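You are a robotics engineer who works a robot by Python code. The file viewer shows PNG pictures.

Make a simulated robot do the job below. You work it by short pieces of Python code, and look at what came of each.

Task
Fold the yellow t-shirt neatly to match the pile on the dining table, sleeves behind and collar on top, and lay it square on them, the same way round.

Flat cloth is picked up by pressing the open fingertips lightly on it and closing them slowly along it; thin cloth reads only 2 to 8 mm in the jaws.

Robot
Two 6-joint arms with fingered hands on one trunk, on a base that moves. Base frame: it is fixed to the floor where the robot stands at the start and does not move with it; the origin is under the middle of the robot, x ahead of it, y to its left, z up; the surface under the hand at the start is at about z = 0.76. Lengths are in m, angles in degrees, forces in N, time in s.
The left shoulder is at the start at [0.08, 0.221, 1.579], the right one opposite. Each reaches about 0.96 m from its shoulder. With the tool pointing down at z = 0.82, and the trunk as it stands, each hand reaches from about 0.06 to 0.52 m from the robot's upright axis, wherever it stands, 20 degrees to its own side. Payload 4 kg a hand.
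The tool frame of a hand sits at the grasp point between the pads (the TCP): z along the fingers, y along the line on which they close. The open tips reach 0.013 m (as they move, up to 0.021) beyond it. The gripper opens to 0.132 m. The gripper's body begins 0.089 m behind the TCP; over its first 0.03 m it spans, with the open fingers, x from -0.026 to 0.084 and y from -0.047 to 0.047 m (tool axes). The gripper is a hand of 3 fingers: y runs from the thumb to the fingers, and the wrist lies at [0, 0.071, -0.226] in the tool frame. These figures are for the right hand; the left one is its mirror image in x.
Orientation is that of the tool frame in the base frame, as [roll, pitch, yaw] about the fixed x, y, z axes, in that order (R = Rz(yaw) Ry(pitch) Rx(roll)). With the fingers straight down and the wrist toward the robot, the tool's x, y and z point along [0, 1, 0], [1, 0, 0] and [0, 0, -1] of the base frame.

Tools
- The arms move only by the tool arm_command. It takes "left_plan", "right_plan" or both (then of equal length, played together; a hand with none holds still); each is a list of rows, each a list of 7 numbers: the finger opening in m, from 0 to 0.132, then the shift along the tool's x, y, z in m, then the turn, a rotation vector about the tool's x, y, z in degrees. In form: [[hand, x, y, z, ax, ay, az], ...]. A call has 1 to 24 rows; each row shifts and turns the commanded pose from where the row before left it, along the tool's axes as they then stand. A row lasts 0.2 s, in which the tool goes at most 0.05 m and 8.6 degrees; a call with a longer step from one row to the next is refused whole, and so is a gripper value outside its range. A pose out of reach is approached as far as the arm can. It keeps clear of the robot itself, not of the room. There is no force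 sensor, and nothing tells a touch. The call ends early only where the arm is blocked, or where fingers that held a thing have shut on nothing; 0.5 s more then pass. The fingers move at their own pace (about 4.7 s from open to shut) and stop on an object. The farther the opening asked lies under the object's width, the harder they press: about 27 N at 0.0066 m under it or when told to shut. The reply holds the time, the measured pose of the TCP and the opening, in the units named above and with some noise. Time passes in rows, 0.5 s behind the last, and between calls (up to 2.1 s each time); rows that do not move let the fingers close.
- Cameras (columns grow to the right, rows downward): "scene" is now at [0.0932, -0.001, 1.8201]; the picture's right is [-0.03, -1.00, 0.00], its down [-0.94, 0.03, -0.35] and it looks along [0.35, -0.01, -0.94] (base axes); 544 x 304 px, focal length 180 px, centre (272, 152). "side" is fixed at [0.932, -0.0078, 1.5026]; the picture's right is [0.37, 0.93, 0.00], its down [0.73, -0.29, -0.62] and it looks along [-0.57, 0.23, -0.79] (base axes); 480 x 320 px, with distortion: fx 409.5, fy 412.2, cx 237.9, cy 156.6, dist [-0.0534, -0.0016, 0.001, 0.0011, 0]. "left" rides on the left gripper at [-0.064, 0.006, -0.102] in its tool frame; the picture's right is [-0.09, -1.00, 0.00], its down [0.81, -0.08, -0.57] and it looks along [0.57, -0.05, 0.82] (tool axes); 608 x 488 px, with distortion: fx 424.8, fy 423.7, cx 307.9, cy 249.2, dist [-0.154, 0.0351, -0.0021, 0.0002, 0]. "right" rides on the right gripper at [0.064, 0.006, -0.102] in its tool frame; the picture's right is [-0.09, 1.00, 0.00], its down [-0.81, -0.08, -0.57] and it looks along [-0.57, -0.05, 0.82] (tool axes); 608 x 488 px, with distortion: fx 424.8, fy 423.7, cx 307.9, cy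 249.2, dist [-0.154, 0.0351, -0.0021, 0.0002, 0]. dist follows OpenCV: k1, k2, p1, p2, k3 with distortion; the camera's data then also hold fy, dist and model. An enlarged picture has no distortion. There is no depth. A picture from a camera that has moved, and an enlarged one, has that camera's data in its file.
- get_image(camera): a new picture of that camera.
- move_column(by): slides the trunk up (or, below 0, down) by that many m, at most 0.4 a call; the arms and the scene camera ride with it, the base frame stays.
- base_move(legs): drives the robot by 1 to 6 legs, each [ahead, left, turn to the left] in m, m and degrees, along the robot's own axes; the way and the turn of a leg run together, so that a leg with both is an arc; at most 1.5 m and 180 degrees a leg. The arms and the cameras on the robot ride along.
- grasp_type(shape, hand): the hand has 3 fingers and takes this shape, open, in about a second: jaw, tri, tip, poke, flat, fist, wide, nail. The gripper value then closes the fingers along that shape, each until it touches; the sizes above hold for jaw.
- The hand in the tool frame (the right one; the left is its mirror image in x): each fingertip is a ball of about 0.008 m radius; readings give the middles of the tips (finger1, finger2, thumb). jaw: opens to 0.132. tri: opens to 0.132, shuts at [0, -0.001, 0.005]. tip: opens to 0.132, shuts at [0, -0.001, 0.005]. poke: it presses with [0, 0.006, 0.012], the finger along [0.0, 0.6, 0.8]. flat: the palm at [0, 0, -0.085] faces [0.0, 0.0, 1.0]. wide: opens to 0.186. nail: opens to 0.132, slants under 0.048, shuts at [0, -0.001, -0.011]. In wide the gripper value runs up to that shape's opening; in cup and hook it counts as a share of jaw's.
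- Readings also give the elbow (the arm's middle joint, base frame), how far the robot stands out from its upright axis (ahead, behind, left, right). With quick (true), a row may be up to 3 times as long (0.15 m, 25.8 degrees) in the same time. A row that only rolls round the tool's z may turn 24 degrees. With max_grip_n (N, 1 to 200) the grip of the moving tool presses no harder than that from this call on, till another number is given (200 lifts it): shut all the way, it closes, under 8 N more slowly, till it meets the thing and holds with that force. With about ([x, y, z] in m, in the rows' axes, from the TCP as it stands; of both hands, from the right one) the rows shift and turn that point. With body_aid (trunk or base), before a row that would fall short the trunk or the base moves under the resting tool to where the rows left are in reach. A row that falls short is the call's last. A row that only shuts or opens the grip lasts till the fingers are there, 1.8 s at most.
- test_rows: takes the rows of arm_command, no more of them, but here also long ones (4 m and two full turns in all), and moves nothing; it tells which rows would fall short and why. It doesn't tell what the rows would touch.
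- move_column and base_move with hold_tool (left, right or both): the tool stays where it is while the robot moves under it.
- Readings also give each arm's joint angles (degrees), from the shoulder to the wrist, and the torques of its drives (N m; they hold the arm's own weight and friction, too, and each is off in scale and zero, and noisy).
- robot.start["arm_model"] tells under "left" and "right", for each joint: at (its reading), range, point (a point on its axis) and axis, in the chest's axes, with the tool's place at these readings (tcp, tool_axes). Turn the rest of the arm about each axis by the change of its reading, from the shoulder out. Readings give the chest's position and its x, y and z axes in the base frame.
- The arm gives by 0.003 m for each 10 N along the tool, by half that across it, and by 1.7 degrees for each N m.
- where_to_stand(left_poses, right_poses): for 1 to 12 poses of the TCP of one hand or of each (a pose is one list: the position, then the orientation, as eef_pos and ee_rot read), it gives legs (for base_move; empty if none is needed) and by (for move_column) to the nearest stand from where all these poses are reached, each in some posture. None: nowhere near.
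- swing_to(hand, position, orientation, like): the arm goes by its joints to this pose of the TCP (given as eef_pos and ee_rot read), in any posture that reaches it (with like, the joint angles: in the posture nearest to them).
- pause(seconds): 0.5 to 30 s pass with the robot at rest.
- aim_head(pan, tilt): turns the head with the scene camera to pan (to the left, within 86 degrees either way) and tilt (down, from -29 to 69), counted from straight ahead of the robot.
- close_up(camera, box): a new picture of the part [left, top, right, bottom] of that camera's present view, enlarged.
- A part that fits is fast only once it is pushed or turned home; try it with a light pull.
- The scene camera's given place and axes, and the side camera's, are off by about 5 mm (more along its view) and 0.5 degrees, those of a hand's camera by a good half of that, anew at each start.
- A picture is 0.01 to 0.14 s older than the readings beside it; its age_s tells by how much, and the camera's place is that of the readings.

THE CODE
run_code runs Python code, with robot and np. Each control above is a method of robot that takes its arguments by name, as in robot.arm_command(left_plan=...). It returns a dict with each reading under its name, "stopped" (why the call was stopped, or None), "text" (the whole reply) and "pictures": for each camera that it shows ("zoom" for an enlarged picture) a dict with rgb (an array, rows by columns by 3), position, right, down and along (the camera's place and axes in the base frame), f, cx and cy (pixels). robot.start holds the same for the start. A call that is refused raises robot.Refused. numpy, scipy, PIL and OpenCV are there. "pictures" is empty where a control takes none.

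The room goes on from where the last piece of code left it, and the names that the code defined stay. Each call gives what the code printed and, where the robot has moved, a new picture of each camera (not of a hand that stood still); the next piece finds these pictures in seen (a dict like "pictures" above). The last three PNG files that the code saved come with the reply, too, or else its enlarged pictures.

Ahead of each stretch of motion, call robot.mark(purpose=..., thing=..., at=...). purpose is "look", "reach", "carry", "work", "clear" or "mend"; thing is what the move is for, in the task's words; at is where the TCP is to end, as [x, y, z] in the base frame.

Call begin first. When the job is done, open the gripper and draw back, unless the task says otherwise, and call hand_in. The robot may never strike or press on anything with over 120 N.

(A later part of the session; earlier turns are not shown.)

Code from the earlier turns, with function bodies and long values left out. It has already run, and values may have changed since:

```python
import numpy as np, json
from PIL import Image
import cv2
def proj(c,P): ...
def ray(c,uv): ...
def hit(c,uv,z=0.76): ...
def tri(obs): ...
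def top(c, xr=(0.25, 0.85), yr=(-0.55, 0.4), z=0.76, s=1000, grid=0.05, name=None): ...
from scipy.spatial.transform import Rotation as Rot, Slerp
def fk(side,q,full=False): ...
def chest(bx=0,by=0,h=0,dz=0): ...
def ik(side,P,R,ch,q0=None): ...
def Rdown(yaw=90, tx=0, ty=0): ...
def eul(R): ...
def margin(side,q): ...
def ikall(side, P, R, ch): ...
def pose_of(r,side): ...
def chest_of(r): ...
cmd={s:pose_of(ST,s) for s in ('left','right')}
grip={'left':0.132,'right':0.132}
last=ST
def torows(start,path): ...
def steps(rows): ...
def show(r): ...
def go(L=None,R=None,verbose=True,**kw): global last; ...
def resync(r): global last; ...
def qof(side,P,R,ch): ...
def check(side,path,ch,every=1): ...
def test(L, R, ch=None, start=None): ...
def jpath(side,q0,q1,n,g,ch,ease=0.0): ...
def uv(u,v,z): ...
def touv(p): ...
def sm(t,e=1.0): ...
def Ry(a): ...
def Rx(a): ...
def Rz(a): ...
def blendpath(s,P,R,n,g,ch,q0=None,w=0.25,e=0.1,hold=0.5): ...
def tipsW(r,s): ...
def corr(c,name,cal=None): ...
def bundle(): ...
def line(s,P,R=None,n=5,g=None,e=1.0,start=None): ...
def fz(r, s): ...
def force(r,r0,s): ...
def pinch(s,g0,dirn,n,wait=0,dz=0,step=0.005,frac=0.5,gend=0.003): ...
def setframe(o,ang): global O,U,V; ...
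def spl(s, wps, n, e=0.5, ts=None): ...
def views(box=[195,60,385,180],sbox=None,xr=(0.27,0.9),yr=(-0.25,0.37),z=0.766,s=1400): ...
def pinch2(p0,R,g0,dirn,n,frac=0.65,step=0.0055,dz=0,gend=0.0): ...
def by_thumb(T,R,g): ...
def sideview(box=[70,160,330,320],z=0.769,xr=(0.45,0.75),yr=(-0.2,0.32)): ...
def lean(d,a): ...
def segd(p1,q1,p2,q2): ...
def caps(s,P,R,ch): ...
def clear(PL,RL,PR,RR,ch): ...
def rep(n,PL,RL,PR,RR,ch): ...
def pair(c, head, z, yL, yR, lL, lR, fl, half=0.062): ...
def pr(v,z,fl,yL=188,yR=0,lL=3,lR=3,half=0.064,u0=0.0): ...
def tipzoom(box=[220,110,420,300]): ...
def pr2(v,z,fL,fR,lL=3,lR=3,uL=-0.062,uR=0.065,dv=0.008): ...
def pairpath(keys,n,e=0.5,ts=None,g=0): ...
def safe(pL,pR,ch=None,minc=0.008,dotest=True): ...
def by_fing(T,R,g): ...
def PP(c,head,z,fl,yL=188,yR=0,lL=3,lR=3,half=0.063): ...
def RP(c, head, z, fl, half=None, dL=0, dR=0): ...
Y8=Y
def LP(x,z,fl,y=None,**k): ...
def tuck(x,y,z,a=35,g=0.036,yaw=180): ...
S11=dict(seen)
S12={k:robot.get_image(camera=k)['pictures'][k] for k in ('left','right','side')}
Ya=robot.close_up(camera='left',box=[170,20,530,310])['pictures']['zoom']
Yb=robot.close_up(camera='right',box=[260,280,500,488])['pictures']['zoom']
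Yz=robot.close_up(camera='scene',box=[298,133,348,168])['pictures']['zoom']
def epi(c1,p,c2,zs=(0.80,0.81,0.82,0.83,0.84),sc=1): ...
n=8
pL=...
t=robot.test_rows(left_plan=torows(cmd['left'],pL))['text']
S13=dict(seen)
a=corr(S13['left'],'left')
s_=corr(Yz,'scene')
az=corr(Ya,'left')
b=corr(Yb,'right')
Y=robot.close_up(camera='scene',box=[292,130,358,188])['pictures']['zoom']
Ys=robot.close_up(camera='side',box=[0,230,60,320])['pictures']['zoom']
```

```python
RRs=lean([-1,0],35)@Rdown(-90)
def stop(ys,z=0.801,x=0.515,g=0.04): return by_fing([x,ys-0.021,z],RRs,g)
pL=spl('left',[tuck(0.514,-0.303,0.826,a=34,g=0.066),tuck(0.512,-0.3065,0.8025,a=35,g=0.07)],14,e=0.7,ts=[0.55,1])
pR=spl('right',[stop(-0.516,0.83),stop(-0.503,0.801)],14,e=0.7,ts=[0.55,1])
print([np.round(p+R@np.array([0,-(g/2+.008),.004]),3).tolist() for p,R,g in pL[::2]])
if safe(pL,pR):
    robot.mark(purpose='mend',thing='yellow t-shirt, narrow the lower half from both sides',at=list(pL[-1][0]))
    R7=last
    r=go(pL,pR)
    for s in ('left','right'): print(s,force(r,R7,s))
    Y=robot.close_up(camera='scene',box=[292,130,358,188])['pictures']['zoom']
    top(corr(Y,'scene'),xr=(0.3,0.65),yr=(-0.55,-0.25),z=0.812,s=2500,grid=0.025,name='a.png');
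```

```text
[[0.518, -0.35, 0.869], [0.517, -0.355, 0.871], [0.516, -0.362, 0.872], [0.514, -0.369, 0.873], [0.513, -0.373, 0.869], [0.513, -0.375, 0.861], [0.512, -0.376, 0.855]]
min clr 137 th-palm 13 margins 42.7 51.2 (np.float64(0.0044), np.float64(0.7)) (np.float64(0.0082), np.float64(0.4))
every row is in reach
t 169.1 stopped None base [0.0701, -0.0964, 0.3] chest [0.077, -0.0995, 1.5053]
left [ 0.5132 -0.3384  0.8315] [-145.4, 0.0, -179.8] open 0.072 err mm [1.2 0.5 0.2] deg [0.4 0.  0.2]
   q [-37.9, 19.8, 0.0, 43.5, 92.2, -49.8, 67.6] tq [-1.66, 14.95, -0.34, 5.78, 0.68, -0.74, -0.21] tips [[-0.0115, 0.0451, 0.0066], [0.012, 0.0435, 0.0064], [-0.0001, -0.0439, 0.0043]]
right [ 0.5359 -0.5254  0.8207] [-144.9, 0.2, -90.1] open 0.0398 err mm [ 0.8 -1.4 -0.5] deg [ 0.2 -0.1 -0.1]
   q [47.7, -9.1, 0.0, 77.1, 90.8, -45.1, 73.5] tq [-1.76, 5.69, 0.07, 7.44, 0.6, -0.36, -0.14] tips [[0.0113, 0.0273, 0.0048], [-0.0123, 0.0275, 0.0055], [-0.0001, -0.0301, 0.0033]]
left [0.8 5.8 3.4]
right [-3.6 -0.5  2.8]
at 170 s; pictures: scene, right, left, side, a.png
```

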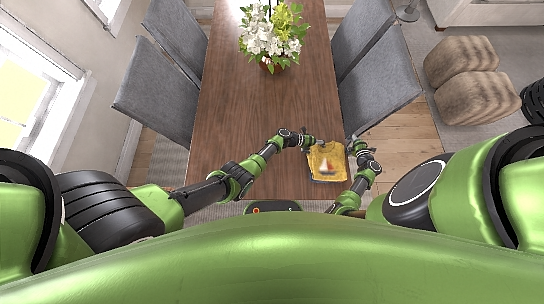

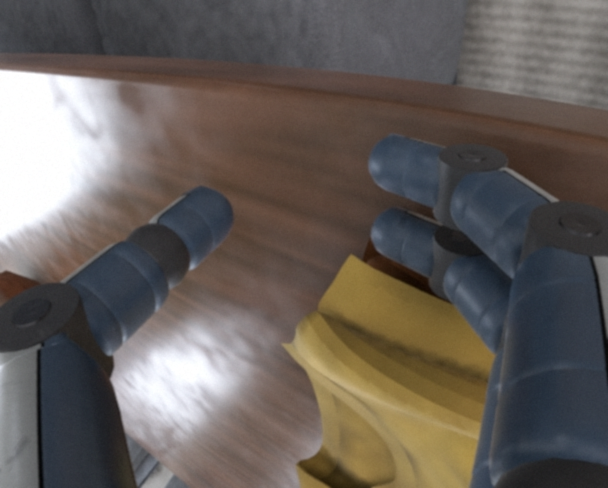

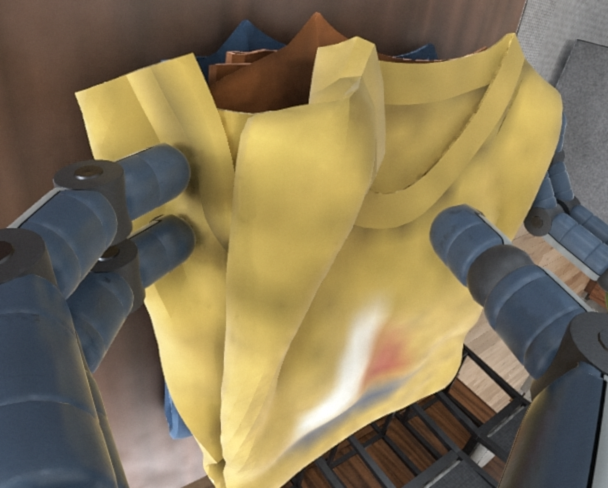

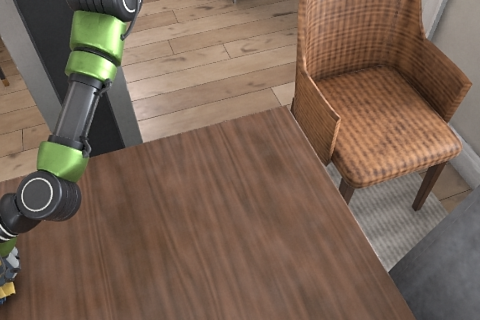

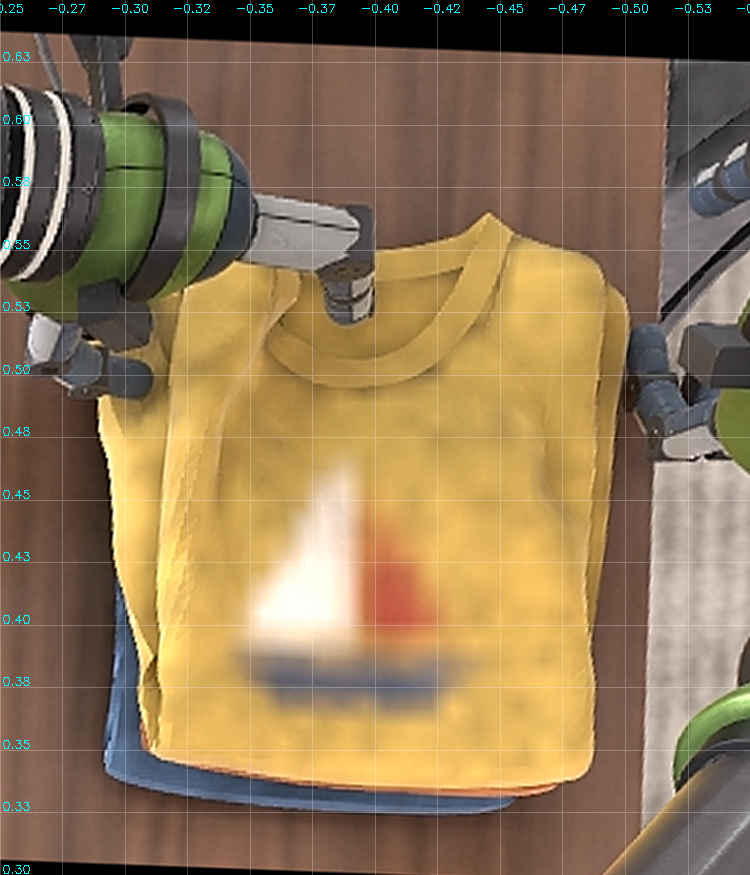

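```python
S14=dict(seen)
c=corr(S14['left'],'left')
print('now orange tip',hit(c,(317,12),0.794),'blue tip',hit(c,(246,19),0.778),'orange sh',hit(c,(209,66),0.787))
c=corr(S13['left'],'left');print('S13 orange tip',hit(c,(305,18),0.794),'blue tip',hit(c,(252,26),0.778))
c=corr(S12['left'],'left');print('S12 orange tip',hit(c,(350,22),0.794),'blue tip',hit(c,(287,30),0.778),'orange sh',hit(c,(243,86),0.787))
c=corr(S11['left'],'left');print('S11 orange tip',hit(c,(437,55),0.794),'blue tip',hit(c,(393,54),0.778),'orange sh',hit(c,(354,111),0.787))
c=corr(S14['right'],'right');print('R hem corner',hit(c,(351,255),0.80),'orange',hit(c,(363,258),0.787),'top',hit(c,(310,315),0.818))
print(tipsW(last,'left'),tipsW(last,'right'))
Ya=robot.close_up(camera='left',box=[60,0,400,280])['pictures']['zoom']
Image.fromarray(Ya['rgb']).resize((1216,976),Image.BICUBIC).save('a.png')
Yb=robot.close_up(camera='right',box=[270,180,520,420])['pictures']['zoom']
Image.fromarray(cv2.convertScaleAbs(Yb['rgb'],alpha=1.5,beta=-20)).save('b.png')
```

```text
now orange tip [ 0.5647 -0.3622  0.794 ] blue tip [ 0.5604 -0.3458  0.778 ] orange sh [ 0.548  -0.3291  0.787 ]
S13 orange tip [ 0.5659 -0.3514  0.794 ] blue tip [ 0.5606 -0.3373  0.778 ]
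S12 orange tip [ 0.5655 -0.3475  0.794 ] blue tip [ 0.5607 -0.3355  0.778 ] orange sh [ 0.5465 -0.3157  0.787 ]
S11 orange tip [ 0.5638 -0.3376  0.794 ] blue tip [ 0.5607 -0.3319  0.778 ] orange sh [ 0.5434 -0.3081  0.787 ]
R hem corner [ 0.5329 -0.4971  0.8   ] orange [ 0.5354 -0.4862  0.787 ] top [ 0.5403 -0.479   0.818 ]
[[ 0.5246 -0.305   0.8005]
 [ 0.5011 -0.3063  0.8015]
 [ 0.5134 -0.377   0.8529]] [[ 0.5163 -0.5366  0.801 ]
 [ 0.5166 -0.513   0.8004]
 [ 0.5624 -0.5254  0.8353]]
at 170 s; pictures: a.png, b.png
```

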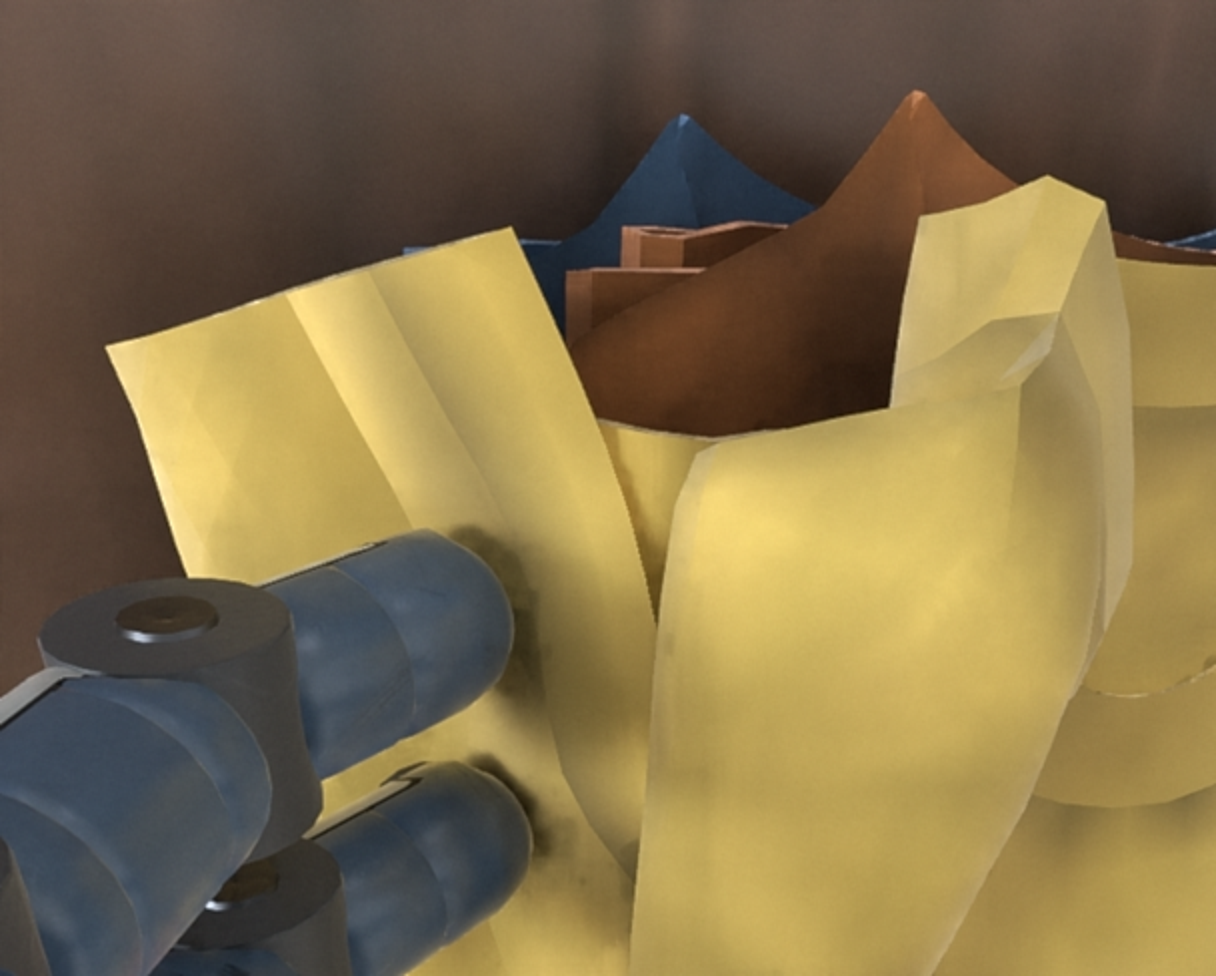

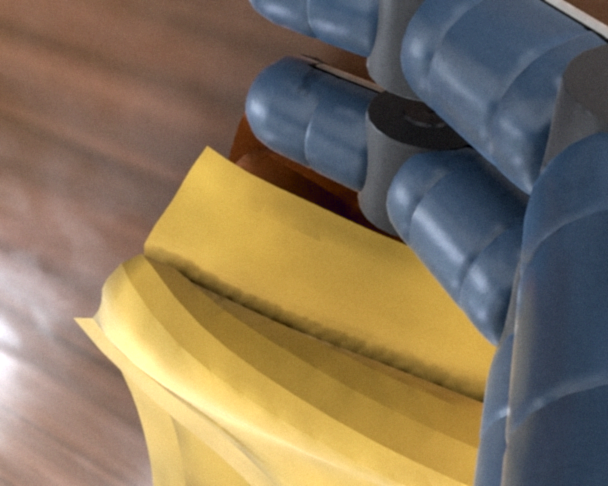

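```python
Ys=robot.close_up(camera='side',box=[0,205,70,320])['pictures']['zoom']
Image.fromarray(Ys['rgb']).resize((960,640),Image.BICUBIC).save('a.png')
Yn=robot.close_up(camera='scene',box=[304,160,354,188])['pictures']['zoom']
i1=top(corr(Yn,'scene'),xr=(0.31,0.45),yr=(-0.52,-0.27),z=0.775,s=4000,grid=0.01)
i0=top(corr(Y8,'scene'),xr=(0.31,0.45),yr=(-0.52,-0.27),z=0.775,s=4000,grid=0.01)
Image.fromarray(np.vstack([i0,i1])).save('b.png')
i1=top(corr(S14['left'],'left'),xr=(0.5,0.59),yr=(-0.5,-0.26),z=0.792,s=4500,grid=0.01)
i0=top(corr(S11['left'],'left'),xr=(0.5,0.59),yr=(-0.5,-0.26),z=0.792,s=4500,grid=0.01)
Image.fromarray(np.vstack([i0,i1])).save('c.png')
```

```text
at 170 s; pictures: a.png, b.png, c.png
```

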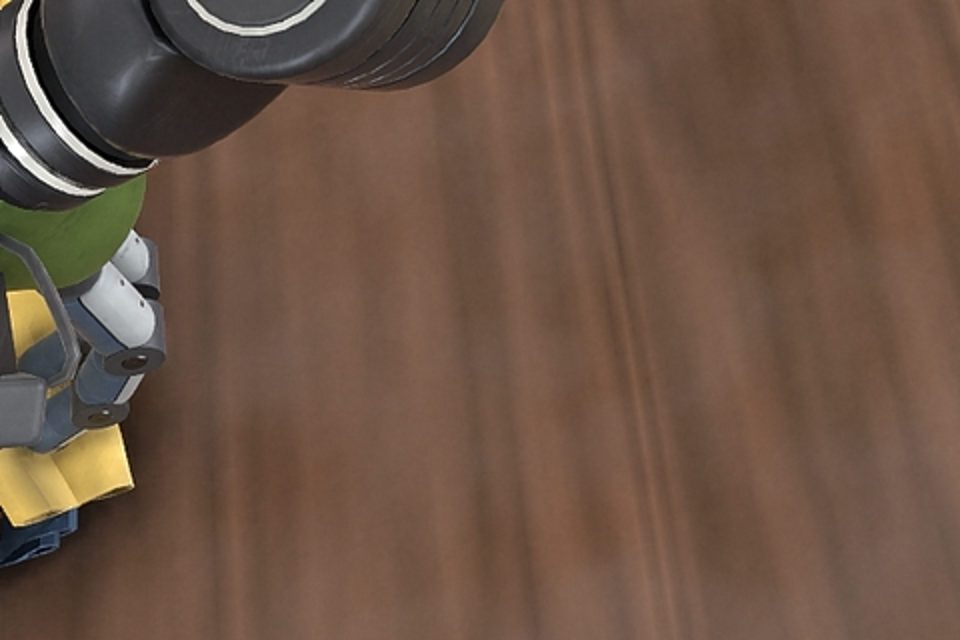

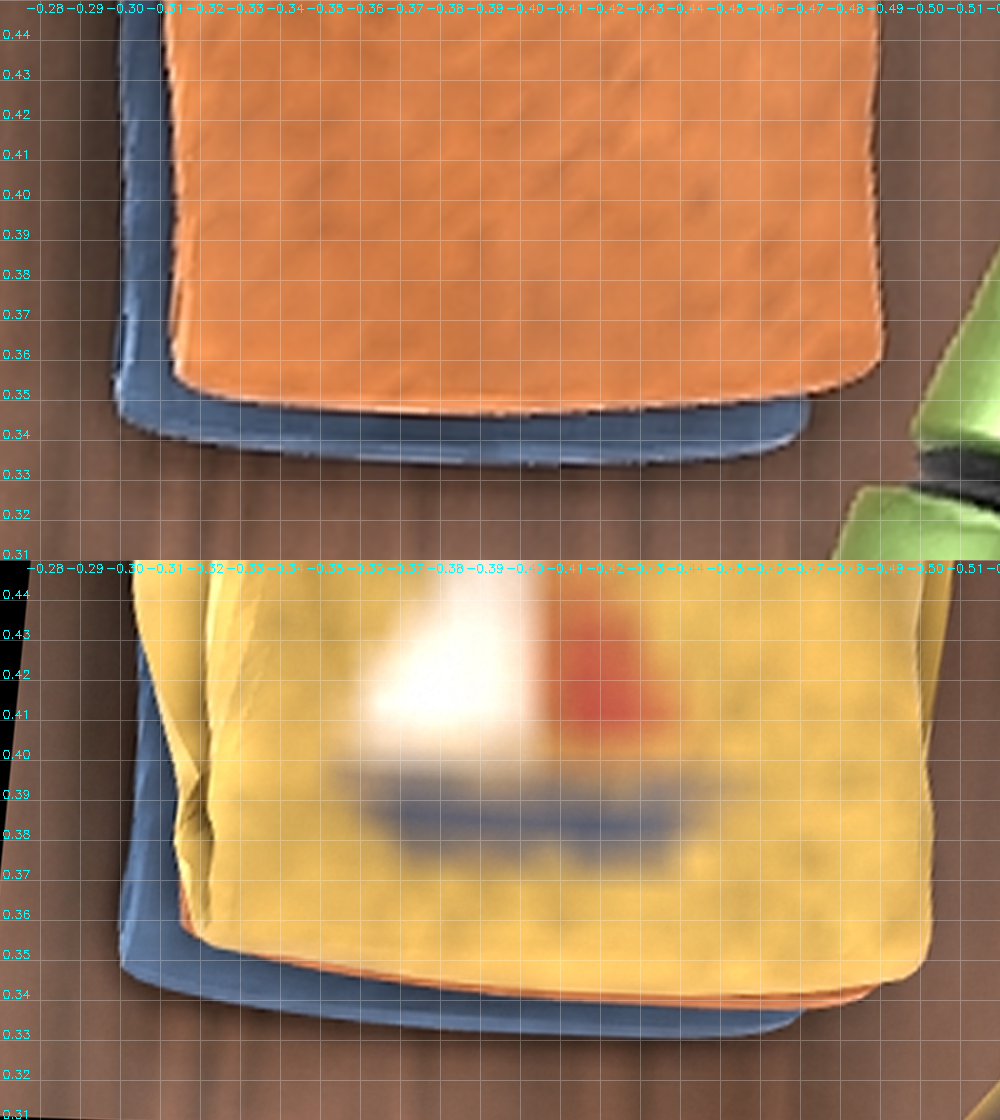

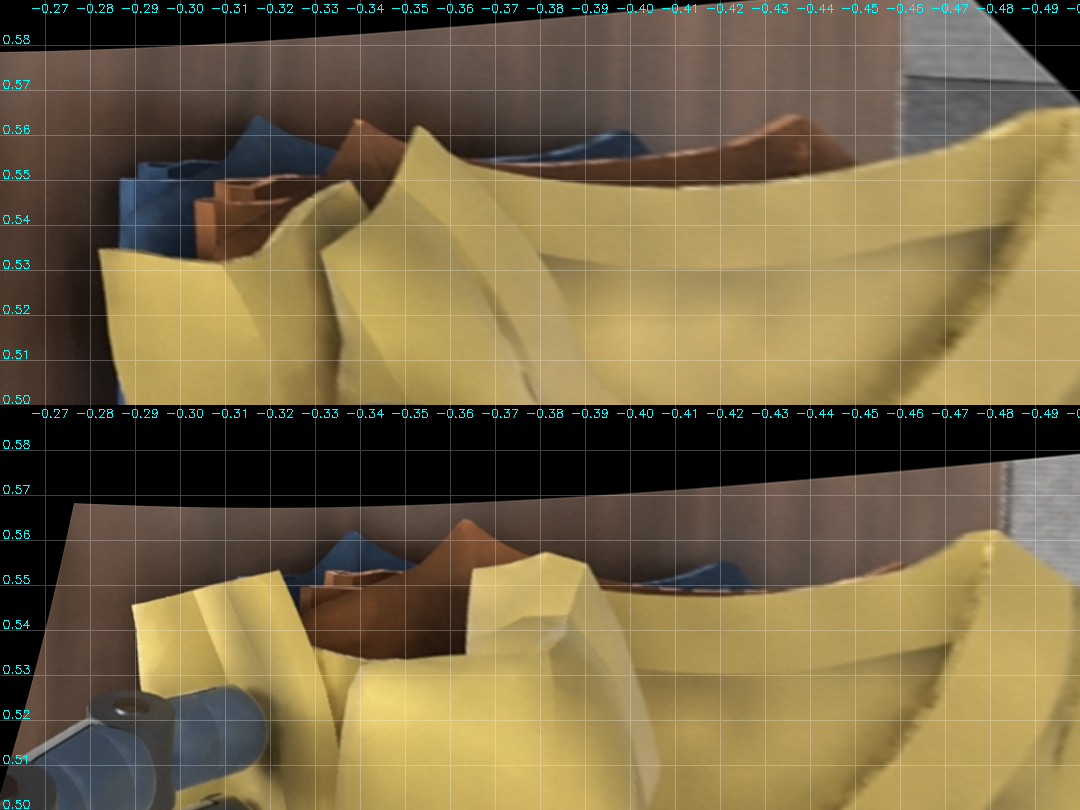

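```python
pL=spl('left',[tuck(0.512,-0.300,0.822,a=35,g=0.07),tuck(0.512,-0.255,0.84,a=38,g=0.055),tuck(0.512,-0.19,0.835,a=42,g=0.016)],18,e=0.6,ts=[0.25,0.55,1])
pR=spl('right',[stop(-0.505,0.790),stop(-0.501,0.789),stop(-0.4835,0.789)],18,e=0.5,ts=[0.25,0.42,1])
if safe(pL,pR):
    robot.mark(purpose='mend',thing='the pile, ease it back square',at=list(pR[-1][0]))
    r=go(pL,pR)
    Y=robot.close_up(camera='scene',box=[292,130,358,188])['pictures']['zoom']
    top(corr(Y,'scene'),xr=(0.3,0.65),yr=(-0.55,-0.25),z=0.812,s=2500,grid=0.025,name='a.png');
    top(corr(seen['left'] if 0 else robot.get_image(camera='left')['pictures']['left'],'left'),xr=(0.45,0.6),yr=(-0.5,-0.25),z=0.792,s=4000,grid=0.01,name='b.png');
```

```text
min clr 136 th-palm 2 margins 43.9 55.2 (np.float64(0.0158), np.float64(0.72)) (np.float64(0.0026), np.float64(0.0))
every row is in reach
t 174.0 stopped None base [0.0701, -0.0963, 0.3] chest [0.0769, -0.0991, 1.5054]
left [ 0.5132 -0.1986  0.8486] [-138.0, -0.1, -179.8] open 0.0154 err mm [ 1.2 -0.1 -0.8] deg [-0.   0.1  0.2]
   q [-18.7, 6.0, 0.0, 61.4, 89.6, -70.1, 68.7] tq [-0.14, 11.77, -0.18, 5.24, 0.72, -0.68, -0.18] tips [[-0.0118, 0.0153, 0.0034], [0.0116, 0.0148, 0.0047], [-0.0002, -0.0142, 0.0033]]
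right [ 0.5356 -0.5059  0.8084] [-144.9, 0.1, -90.0] open 0.0401 err mm [ 0.5 -1.4 -0.8] deg [ 0.1 -0.1 -0. ]
   q [45.0, -10.2, 0.0, 75.6, 94.5, -42.8, 69.8] tq [-2.16, 3.99, 0.09, 7.23, 0.7, -0.46, -0.1] tips [[0.0113, 0.0273, 0.0048], [-0.0123, 0.0275, 0.0055], [-0.0001, -0.0301, 0.0033]]
at 174 s; pictures: scene, right, left, side, a.png, b.png
```

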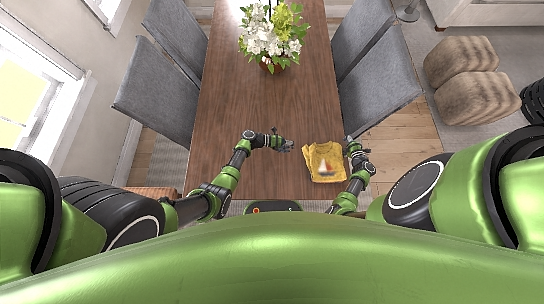

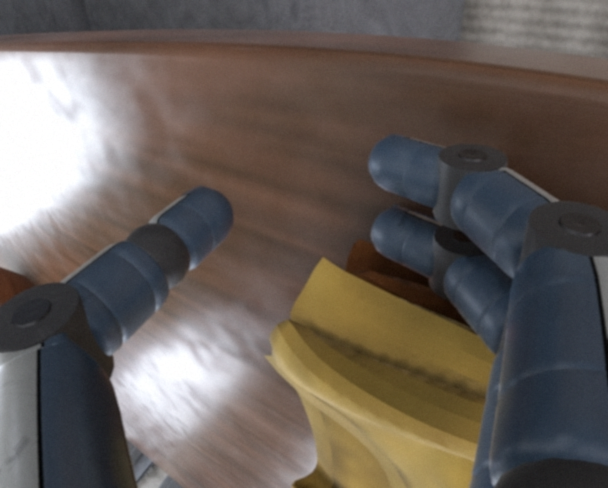

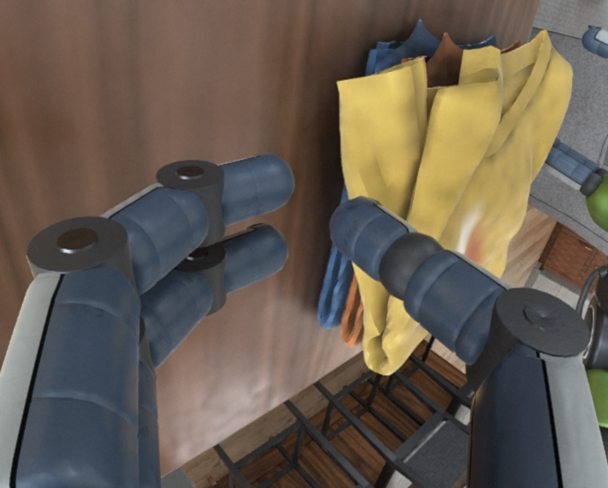

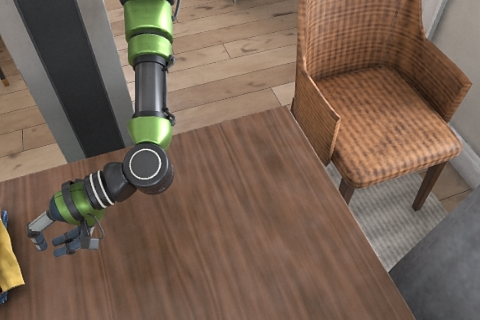

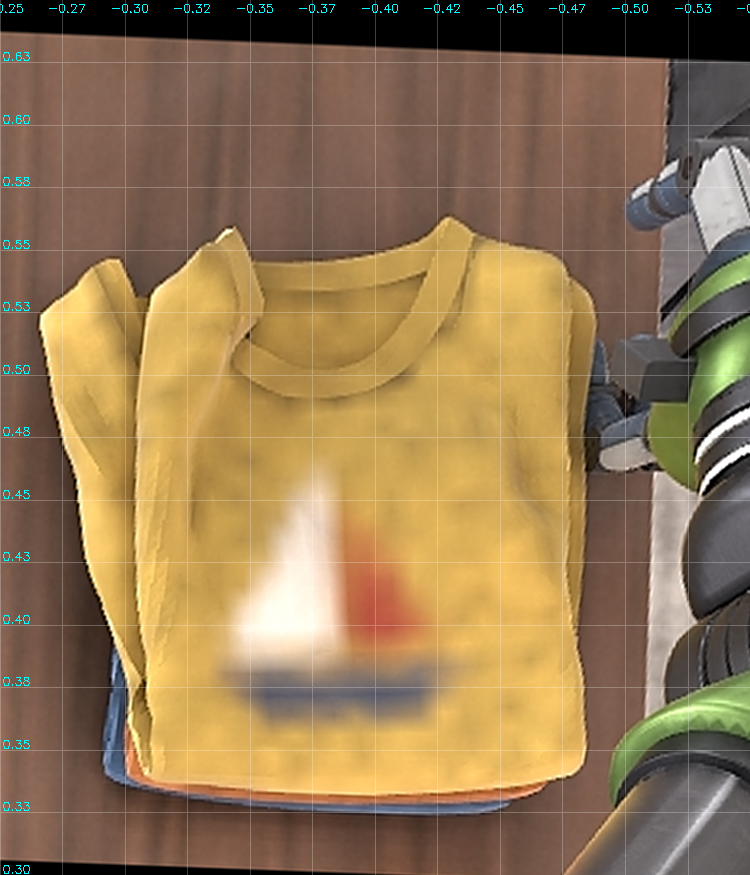

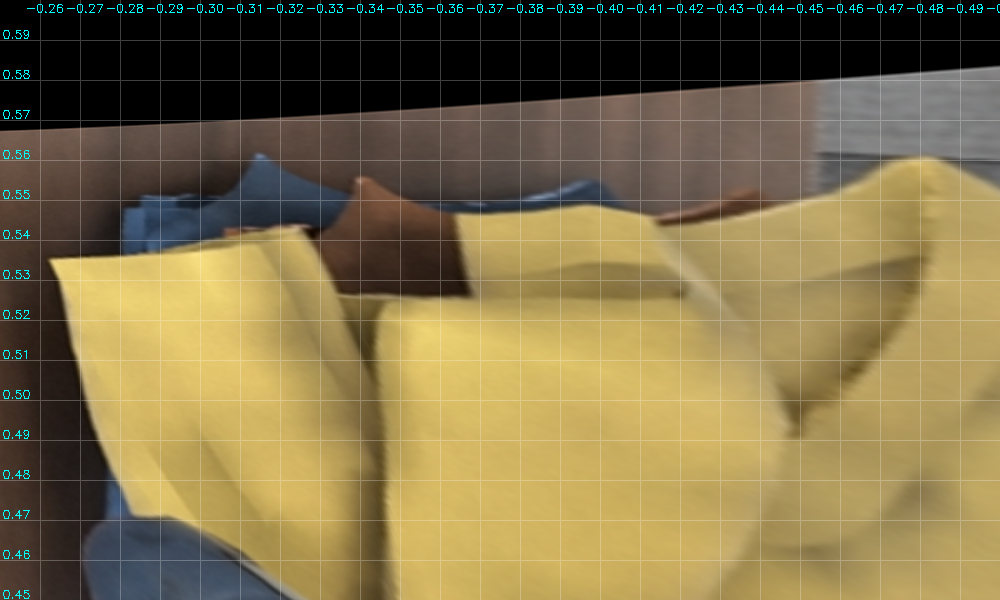

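```python
Y=robot.close_up(camera='scene',box=[292,130,358,188])['pictures']['zoom']; top(corr(Y,'scene'),xr=(0.3,0.65),yr=(-0.55,-0.22),z=0.812,s=2500,grid=0.025,name='a.png')
```

```text
at 174 s; pictures: a.png
```

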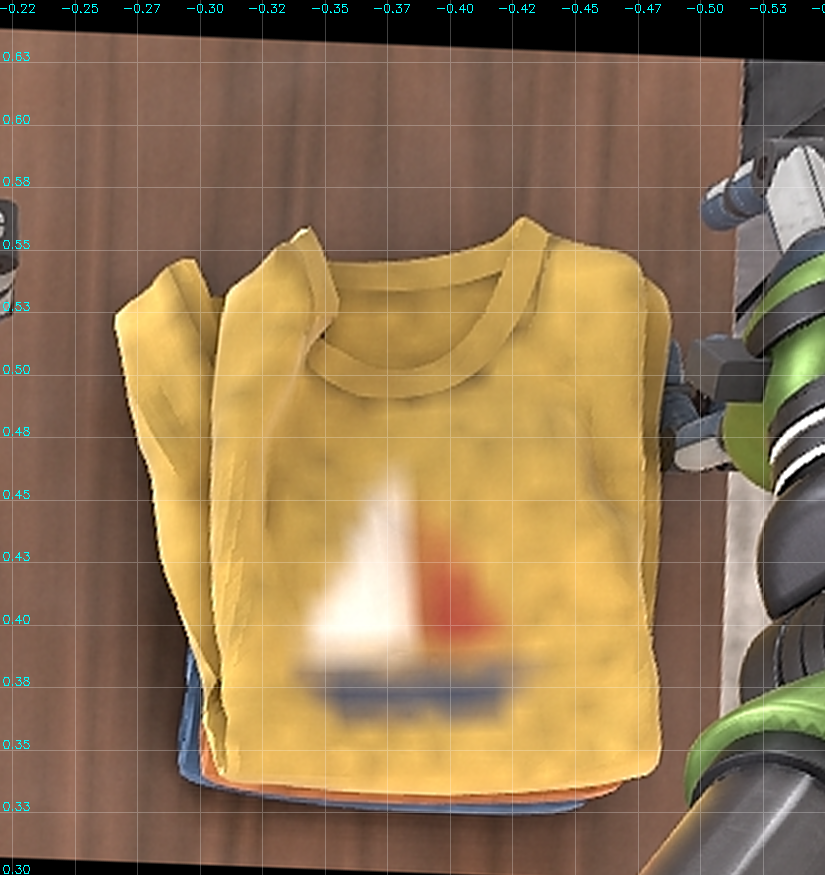

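```python
A=robot.get_image(camera='left')['pictures']['left'];B=robot.get_image(camera='right')['pictures']['right'];S=robot.get_image(camera='side')['pictures']['side']
Image.fromarray(A['rgb']).resize((1216,976),Image.BICUBIC).save('a.png')
Image.fromarray(B['rgb']).resize((1216,976),Image.BICUBIC).save('b.png')
Image.fromarray(S['rgb']).resize((960,640),Image.BICUBIC).save('c.png')
print(last['text'])
```

```text
t: 174.0
left_eef_pos: [0.5132, -0.1986, 0.8486]
left_ee_rot: [-138.0, -0.1, -179.8]
left_opening: 0.0154
left_shape: jaw
left_fingertips: [[-0.0118, 0.0153, 0.0034], [0.0116, 0.0148, 0.0047], [-0.0002, -0.0142, 0.0033]]
left_joint angles: [-18.7, 6.0, 0.0, 61.4, 89.6, -70.1, 68.7]
left_joint torques: [-0.14, 11.77, -0.18, 5.24, 0.72, -0.68, -0.18]
left_elbow: [0.226, 0.099, 1.128]
right_eef_pos: [0.5356, -0.5059, 0.8084]
right_ee_rot: [-144.9, 0.1, -90.0]
right_opening: 0.0401
right_shape: jaw
right_fingertips: [[0.0113, 0.0273, 0.0048], [-0.0123, 0.0275, 0.0055], [-0.0001, -0.0301, 0.0033]]
right_joint angles: [45.0, -10.2, 0.0, 75.6, 94.5, -42.8, 69.8]
right_joint torques: [-2.16, 3.99, 0.09, 7.23, 0.7, -0.46, -0.1]
right_elbow: [0.136, -0.298, 1.122]
left joints allow a turn about the tool's z of: [270.0, -60.0]
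right joints allow a turn about the tool's z of: [40.0, -300.0]
trunk travel left (down, up): [-0.75, 0.09]
robot x, y, heading: [0.0701, -0.0963, 0.3]
stands out: [0.53, 0.29, 0.31, 0.5]
chest position: [0.0769, -0.0991, 1.5054]
chest axes: [[1.0, 0.0083, -0.0016], [-0.0083, 1.0, 0.0007], [0.0016, -0.0007, 1.0]]
head pan, tilt: [-1.9, 69.4]
at 174 s; pictures: a.png, b.png, c.png
```

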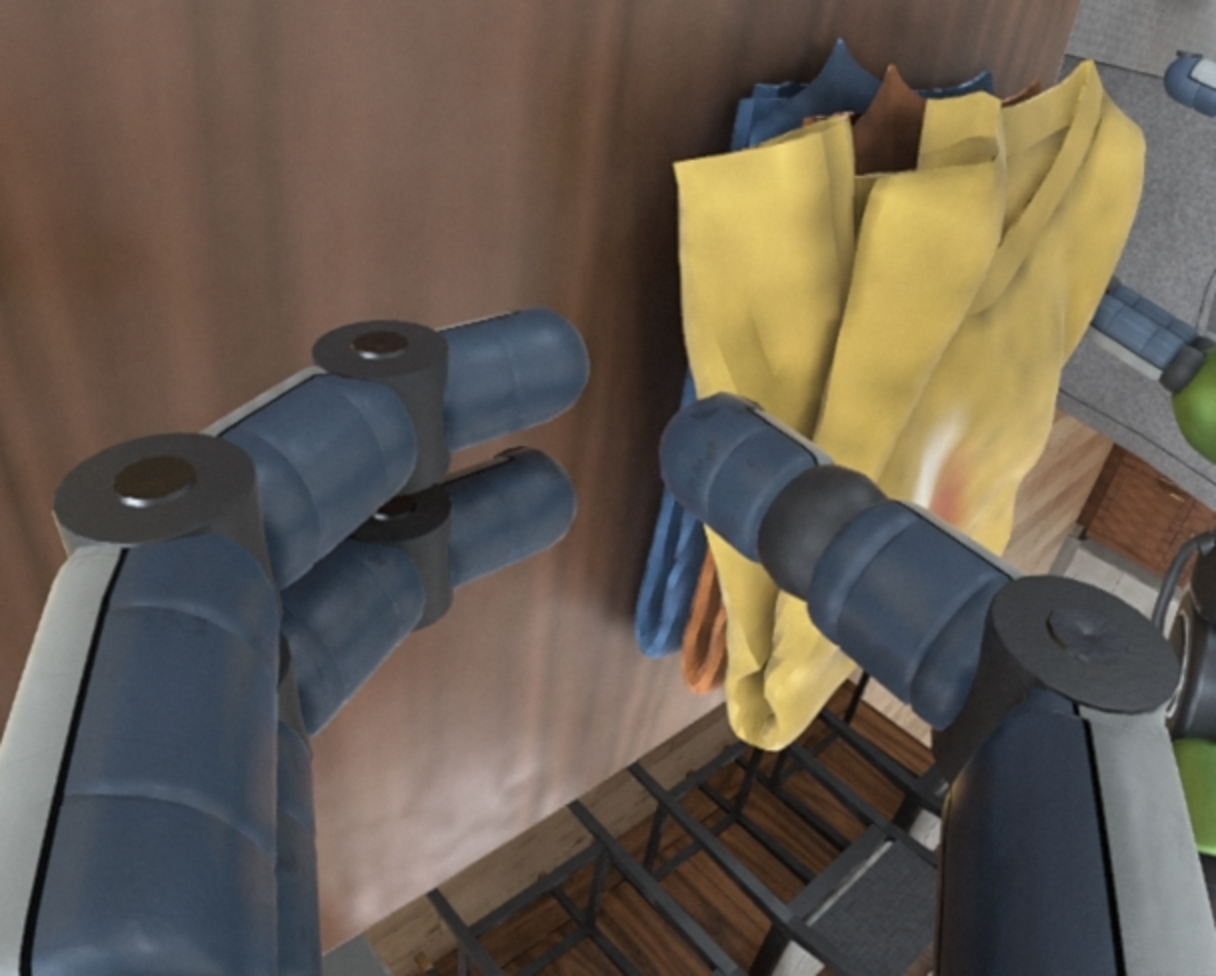

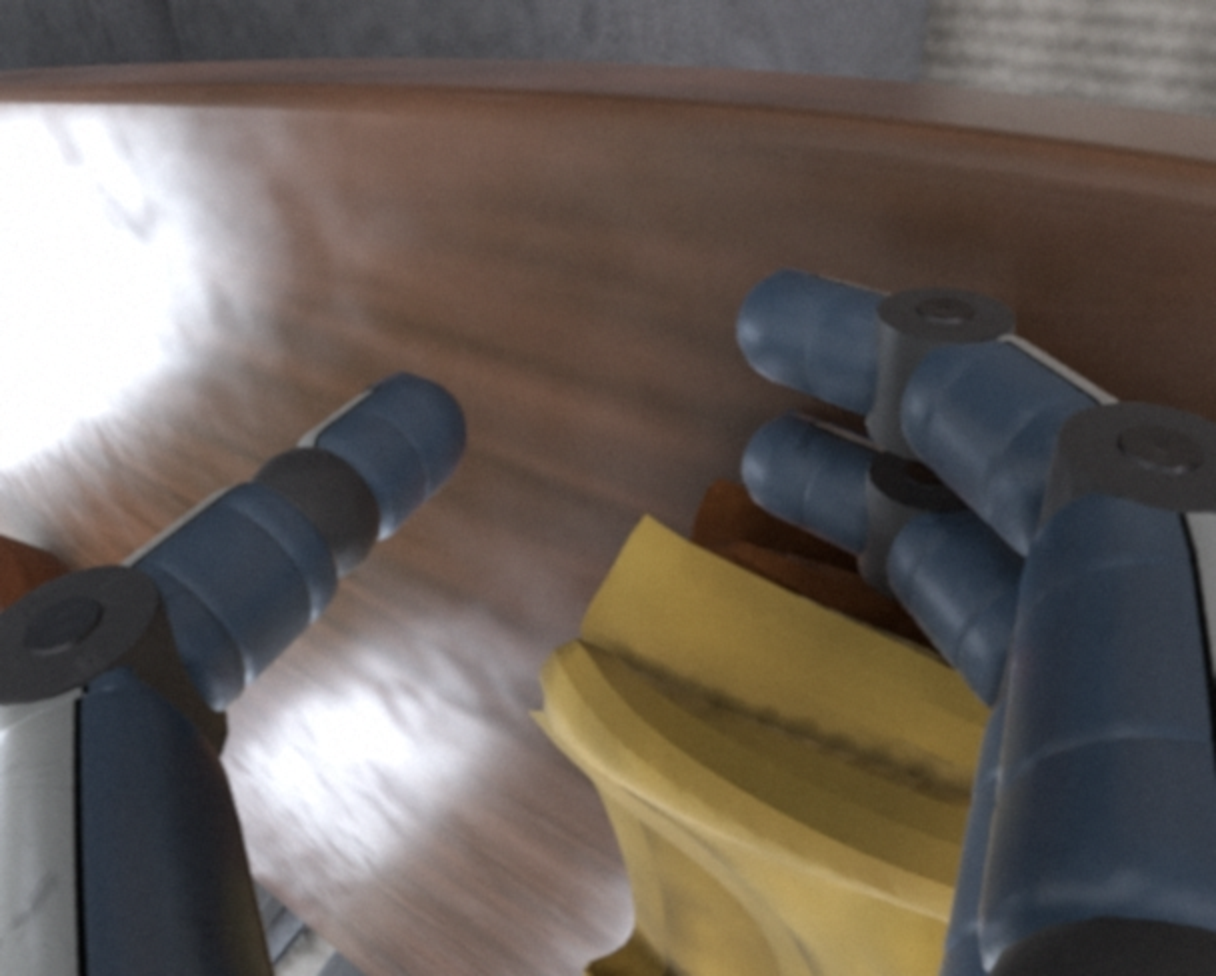

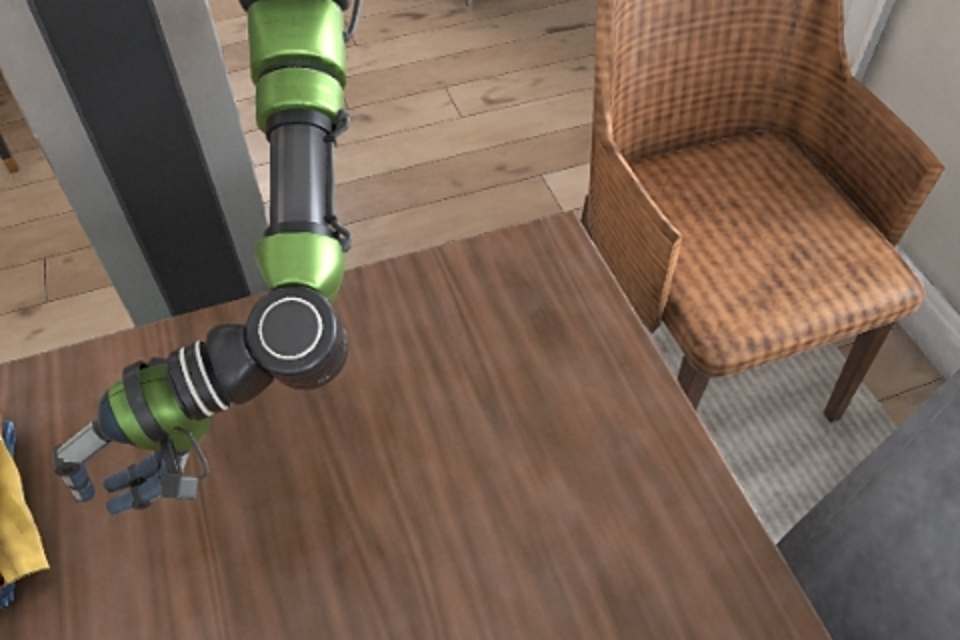

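```python
Ya=robot.close_up(camera='left',box=[320,10,520,170])['pictures']['zoom']
Yz=robot.close_up(camera='scene',box=[296,131,336,163])['pictures']['zoom']
print(Ya['rgb'].shape,Yz['rgb'].shape)
Image.fromarray(Ya['rgb']).resize((Ya['rgb'].shape[1]*2,Ya['rgb'].shape[0]*2),Image.BICUBIC).save('a.png')
Image.fromarray(Yz['rgb']).resize((Yz['rgb'].shape[1]*2,Yz['rgb'].shape[0]*2),Image.BICUBIC).save('b.png')
```

```text
(486, 608, 3) (304, 544, 3)
at 174 s; pictures: a.png, b.png
```

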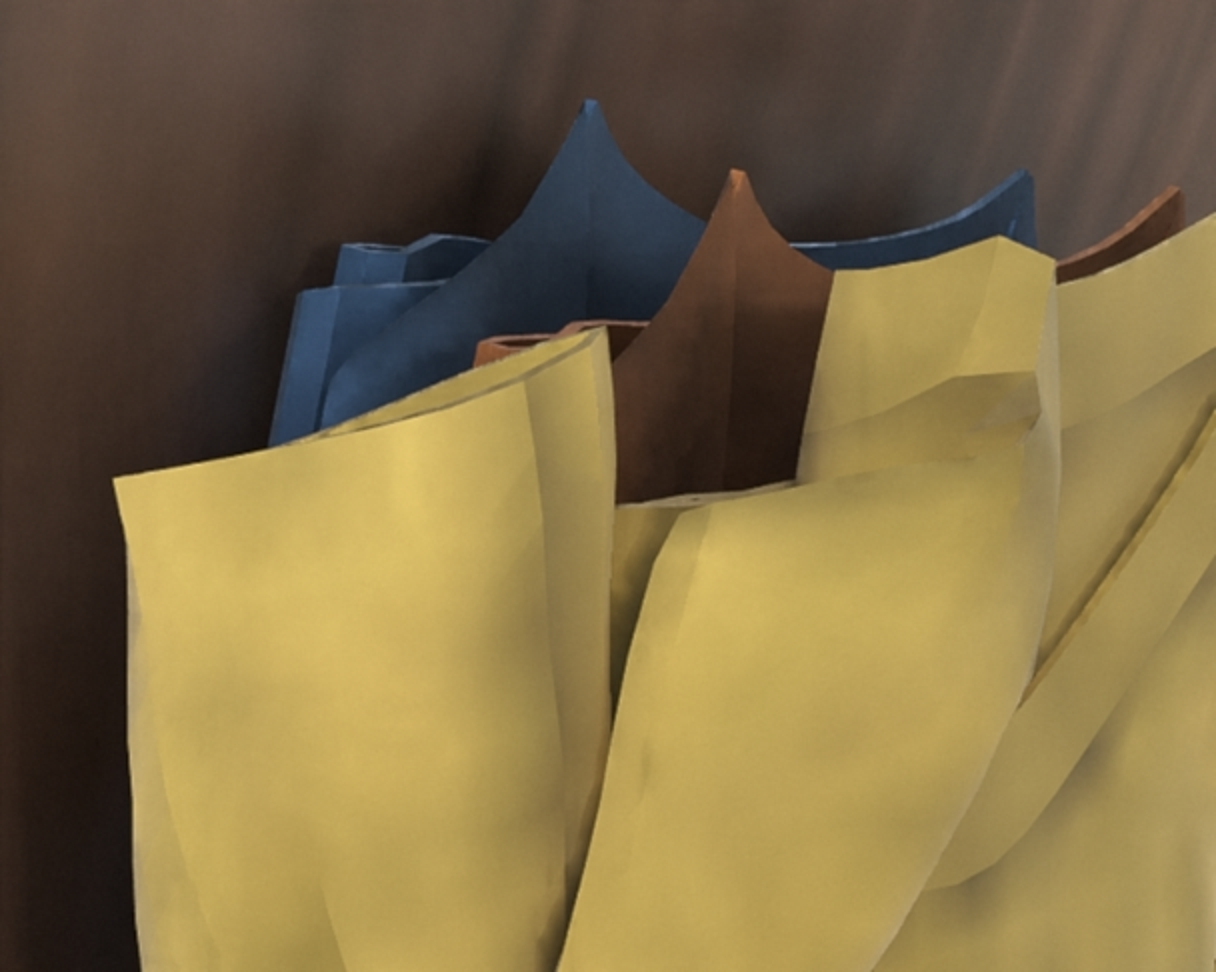

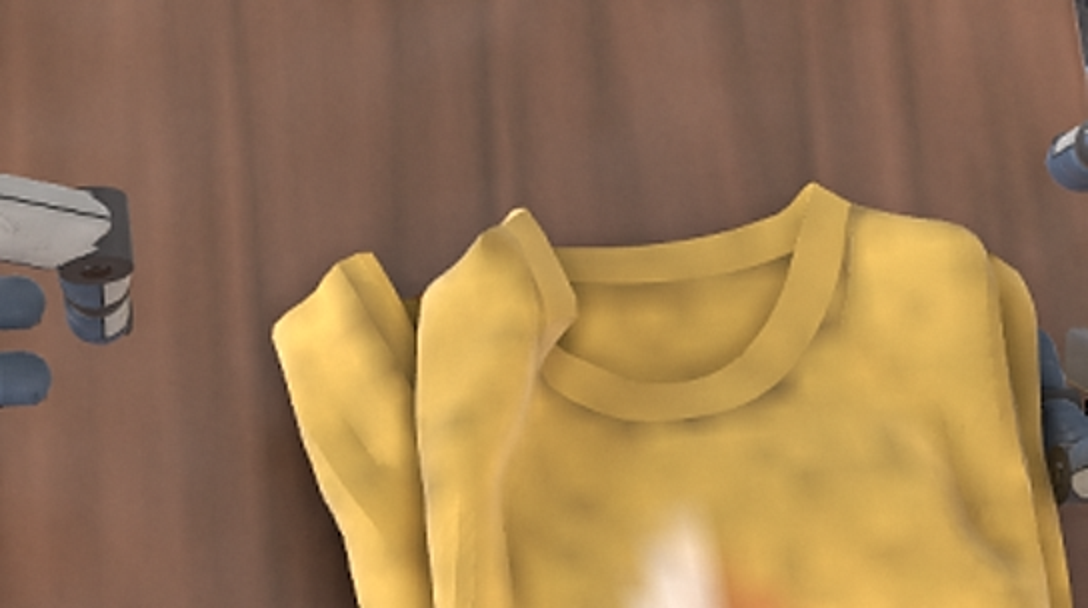

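```python
ca=corr(Ya,'left');cz=corr(Yz,'scene')
for n,a,b in [('crease corner',(113,478),(273,328)),('flap corner',(605,328),(370,254)),('collar tip',(1000,238),(518,208)),('shoulder',(690,515),(424,290)),('base hem',(618,505),(403,300)),('ridge kink',(1055,262),(575,310))]:
    P,e=tri([(ca,np.array(a)/2),(cz,np.array(b)/2)]);print(n,np.round(P,4),e)
# top edge line as seen from left cam, for y known from scene
for uv in [(690,515),(650,580),(610,730),(565,950),(608,600),(610,720),(130,600),(140,950)]:
    print(uv,[np.round(hit(ca,np.array(uv)/2,z),3)[:2] for z in (0.80,0.81,0.82,0.83)])
ch=chest_of(last)
PL,RL=cmd['left']
for a in (0,10,20,30):
    R=lean([0,1],a)@Rdown(0);P=by_thumb([0.505,-0.298,0.821],R,0.036)[0];print(np.round(P,3));rep('pinch %d'%a,PL,RL,P,R,ch)
for a in (20,35,45):
  for yR in (-0.38,-0.40):
    R=lean([0,-1],a)@Rdown(0);t=tuck(0.51,-0.335,0.812,a=42,g=0.016);rep('lift %d %.2f'%(a,yR),t[0],t[1],np.array([0.5,yR,0.875]),R,ch)
```

```text
crease corner [ 0.5331 -0.2712  0.7847] [array([ 3.6, -3.3]), array([-0.7,  1.1])]
flap corner [ 0.547  -0.2982  0.8094] [array([-3.2,  3.2]), array([ 0.4, -1. ])]
collar tip [ 0.5547 -0.3402  0.8195] [array([ 1.2, -1.2]), array([-0.1,  0.4])]
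shoulder [ 0.5328 -0.3116  0.8137] [array([-0.8,  0.7]), array([ 0.1, -0.3])]
base hem [ 0.5324 -0.3065  0.8091] [array([-4.3,  4. ]), array([ 0.7, -1.4])]
ridge kink [ 0.5398 -0.3611  0.8085] [array([-55.1,  57.6]), array([  5.9, -21.1])]
(690, 515) [array([ 0.527, -0.336]), array([ 0.531, -0.318]), array([ 0.536, -0.301]), array([ 0.54 , -0.283])]
(650, 580) [array([ 0.521, -0.331]), array([ 0.526, -0.314]), array([ 0.531, -0.297]), array([ 0.535, -0.28 ])]
(610, 730) [array([ 0.507, -0.331]), array([ 0.513, -0.314]), array([ 0.518, -0.297]), array([ 0.524, -0.28 ])]
(565, 950) [array([ 0.482, -0.334]), array([ 0.49 , -0.317]), array([ 0.498, -0.299]), array([ 0.506, -0.282])]
(608, 600) [array([ 0.52 , -0.325]), array([ 0.525, -0.308]), array([ 0.53 , -0.292]), array([ 0.535, -0.275])]
(610, 720) [array([ 0.508, -0.331]), array([ 0.514, -0.314]), array([ 0.519, -0.297]), array([ 0.525, -0.28 ])]
(130, 600) [array([ 0.528, -0.258]), array([ 0.533, -0.247]), array([ 0.537, -0.236]), array([ 0.541, -0.225])]
(140, 950) [array([ 0.498, -0.265]), array([ 0.505, -0.254]), array([ 0.511, -0.242]), array([ 0.518, -0.231])]
[ 0.505 -0.324  0.825]
pinch 0    clr   59 th-th        mL   44 mR   22 [-18   6  63  89 -71  70] [ 12  -2  87  39 -93  77]
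[ 0.505 -0.323  0.829]
pinch 10   clr   47 th-th        mL   44 mR   25 [-18   6  63  89 -71  70] [  6  -4  90  30 -90  84]
[ 0.505 -0.321  0.834]
pinch 20   clr   32 th-th        mL   44 mR   28 [-18   6  63  89 -71  70] [ -1  -4  92  20 -87  91]
[ 0.505 -0.319  0.837]
pinch 30   clr   14 th-palm      mL   44 mR   29 [-18   6  63  89 -71  70] [ -8  -3  91  10 -86  98]
lift 20 -0.38 clr    7 th-th        mL   31 mR    1 [-36  23  33 105 -56  54] [  31    4   82   54 -114   70]
lift 20 -0.40 clr   21 th-th        mL   31 mR   -0 [-36  23  33 105 -56  54] [  33    6   80   54 -115   68]
lift 35 -0.38 clr   16 th-th        mL   31 mR   -4 [-36  23  33 105 -56  54] [  36   10   67   64 -119   65]
lift 35 -0.40 clr   30 th-th        mL   31 mR   -6 [-36  23  33 105 -56  54] [  38   12   64   63 -121   63]
lift 45 -0.38 clr   21 th-th        mL   31 mR   -7 [-36  23  33 105 -56  54] [  38   15   53   69 -122   60]
lift 45 -0.40 clr   36 th-th        mL   31 mR   -9 [-36  23  33 105 -56  54] [  40   18   49   67 -124   58]
at 174 s; pictures: none, as the robot has not moved
```

```python
RP=lean([0,1],10)@Rdown(0)
gP=0.03
Pp=by_thumb([0.515,-0.302,0.818],RP,gP)[0];print('pinch tcp',Pp)
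R0=cmd['right'][1]
sl=Slerp([0,1],Rot.from_matrix([R0,RP]))
Rm=lambda t: sl(t).as_matrix()
hov=Pp+[0,0,0.024]
pR=spl('right',[([0.536,-0.526,0.818],Rm(0.0),0.04),([0.533,-0.518,0.862],Rm(0.2),0.037),([0.524,-0.43,0.888],Rm(0.55),0.033),([0.517,-0.345,0.876],Rm(0.88),gP),(hov,RP,gP)],n=19,e=0.25,ts=[0.15,0.33,0.6,0.85,1])
pL=[(cmd['left'][0],cmd['left'][1],grip['left'])]*len(pR)
ok=safe(pL,pR)
for p,R,g in pR[:8]: print(np.round(p,3),np.round(p+R@np.array([-0.012,g/2+0.008,0.005]),3))
if ok:
    robot.mark(purpose='mend',thing="yellow t-shirt's left shoulder edge",at=[float(v) for v in hov])
    r=go(None,pR)
    Ya=robot.close_up(camera='left',box=[290,10,560,226])['pictures']['zoom']
    Yb=robot.close_up(camera='right',box=[180,110,460,335])['pictures']['zoom']
    Image.fromarray(Ya['rgb']).resize((1216,976),Image.BICUBIC).save('a.png')
    Image.fromarray(Yb['rgb']).resize((1216,976),Image.BICUBIC).save('b.png')
```

```text
pinch tcp [ 0.515  -0.324   0.8259]
min clr 51 th-th 18 margins 44.4 22.1 (np.float64(0.0), np.float64(0.0)) (np.float64(0.0246), np.float64(7.55))
every row is in reach
[ 0.536 -0.513  0.81 ] [ 0.516 -0.501  0.79 ]
[ 0.536 -0.521  0.813] [ 0.516 -0.509  0.792]
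[ 0.536 -0.526  0.817] [ 0.516 -0.514  0.796]
[ 0.536 -0.526  0.824] [ 0.515 -0.515  0.804]
[ 0.535 -0.524  0.839] [ 0.513 -0.516  0.82 ]
[ 0.534 -0.52   0.855] [ 0.511 -0.515  0.837]
[ 0.532 -0.515  0.865] [ 0.509 -0.513  0.848]
[ 0.531 -0.502  0.873] [ 0.507 -0.503  0.857]
t 178.3 stopped None base [0.0701, -0.0963, 0.3] chest [0.0775, -0.0986, 1.5054]
left [ 0.5129 -0.1988  0.8486] [-138.0, -0.1, -179.8] open 0.0163 err mm [ 0.9 -0.3 -0.8] deg [-0.   0.1  0.2]
   q [-18.8, 5.8, 0.0, 61.6, 89.6, -69.9, 68.8] tq [-0.25, 10.89, 0.19, 5.39, 0.83, -0.86, -0.27] tips [[-0.0121, 0.016, 0.0044], [0.0116, 0.0148, 0.0047], [-0.0003, -0.0174, 0.004]]
right [ 0.5155 -0.325   0.8488] [170.1, -0.1, -0.2] open 0.0307 err mm [ 0.5 -1.  -1.1] deg [ 0.1 -0.1 -0.2]
   q [6.4, -3.1, 0.0, 92.0, 29.9, -91.8, 84.3] tq [-2.06, 7.9, 0.08, 7.74, 0.36, 0.05, -0.15] tips [[0.0121, 0.0229, 0.0046], [-0.0121, 0.0222, 0.0043], [-0.0001, -0.0239, 0.0036]]
at 178 s; pictures: scene, right, side, a.png, b.png
```

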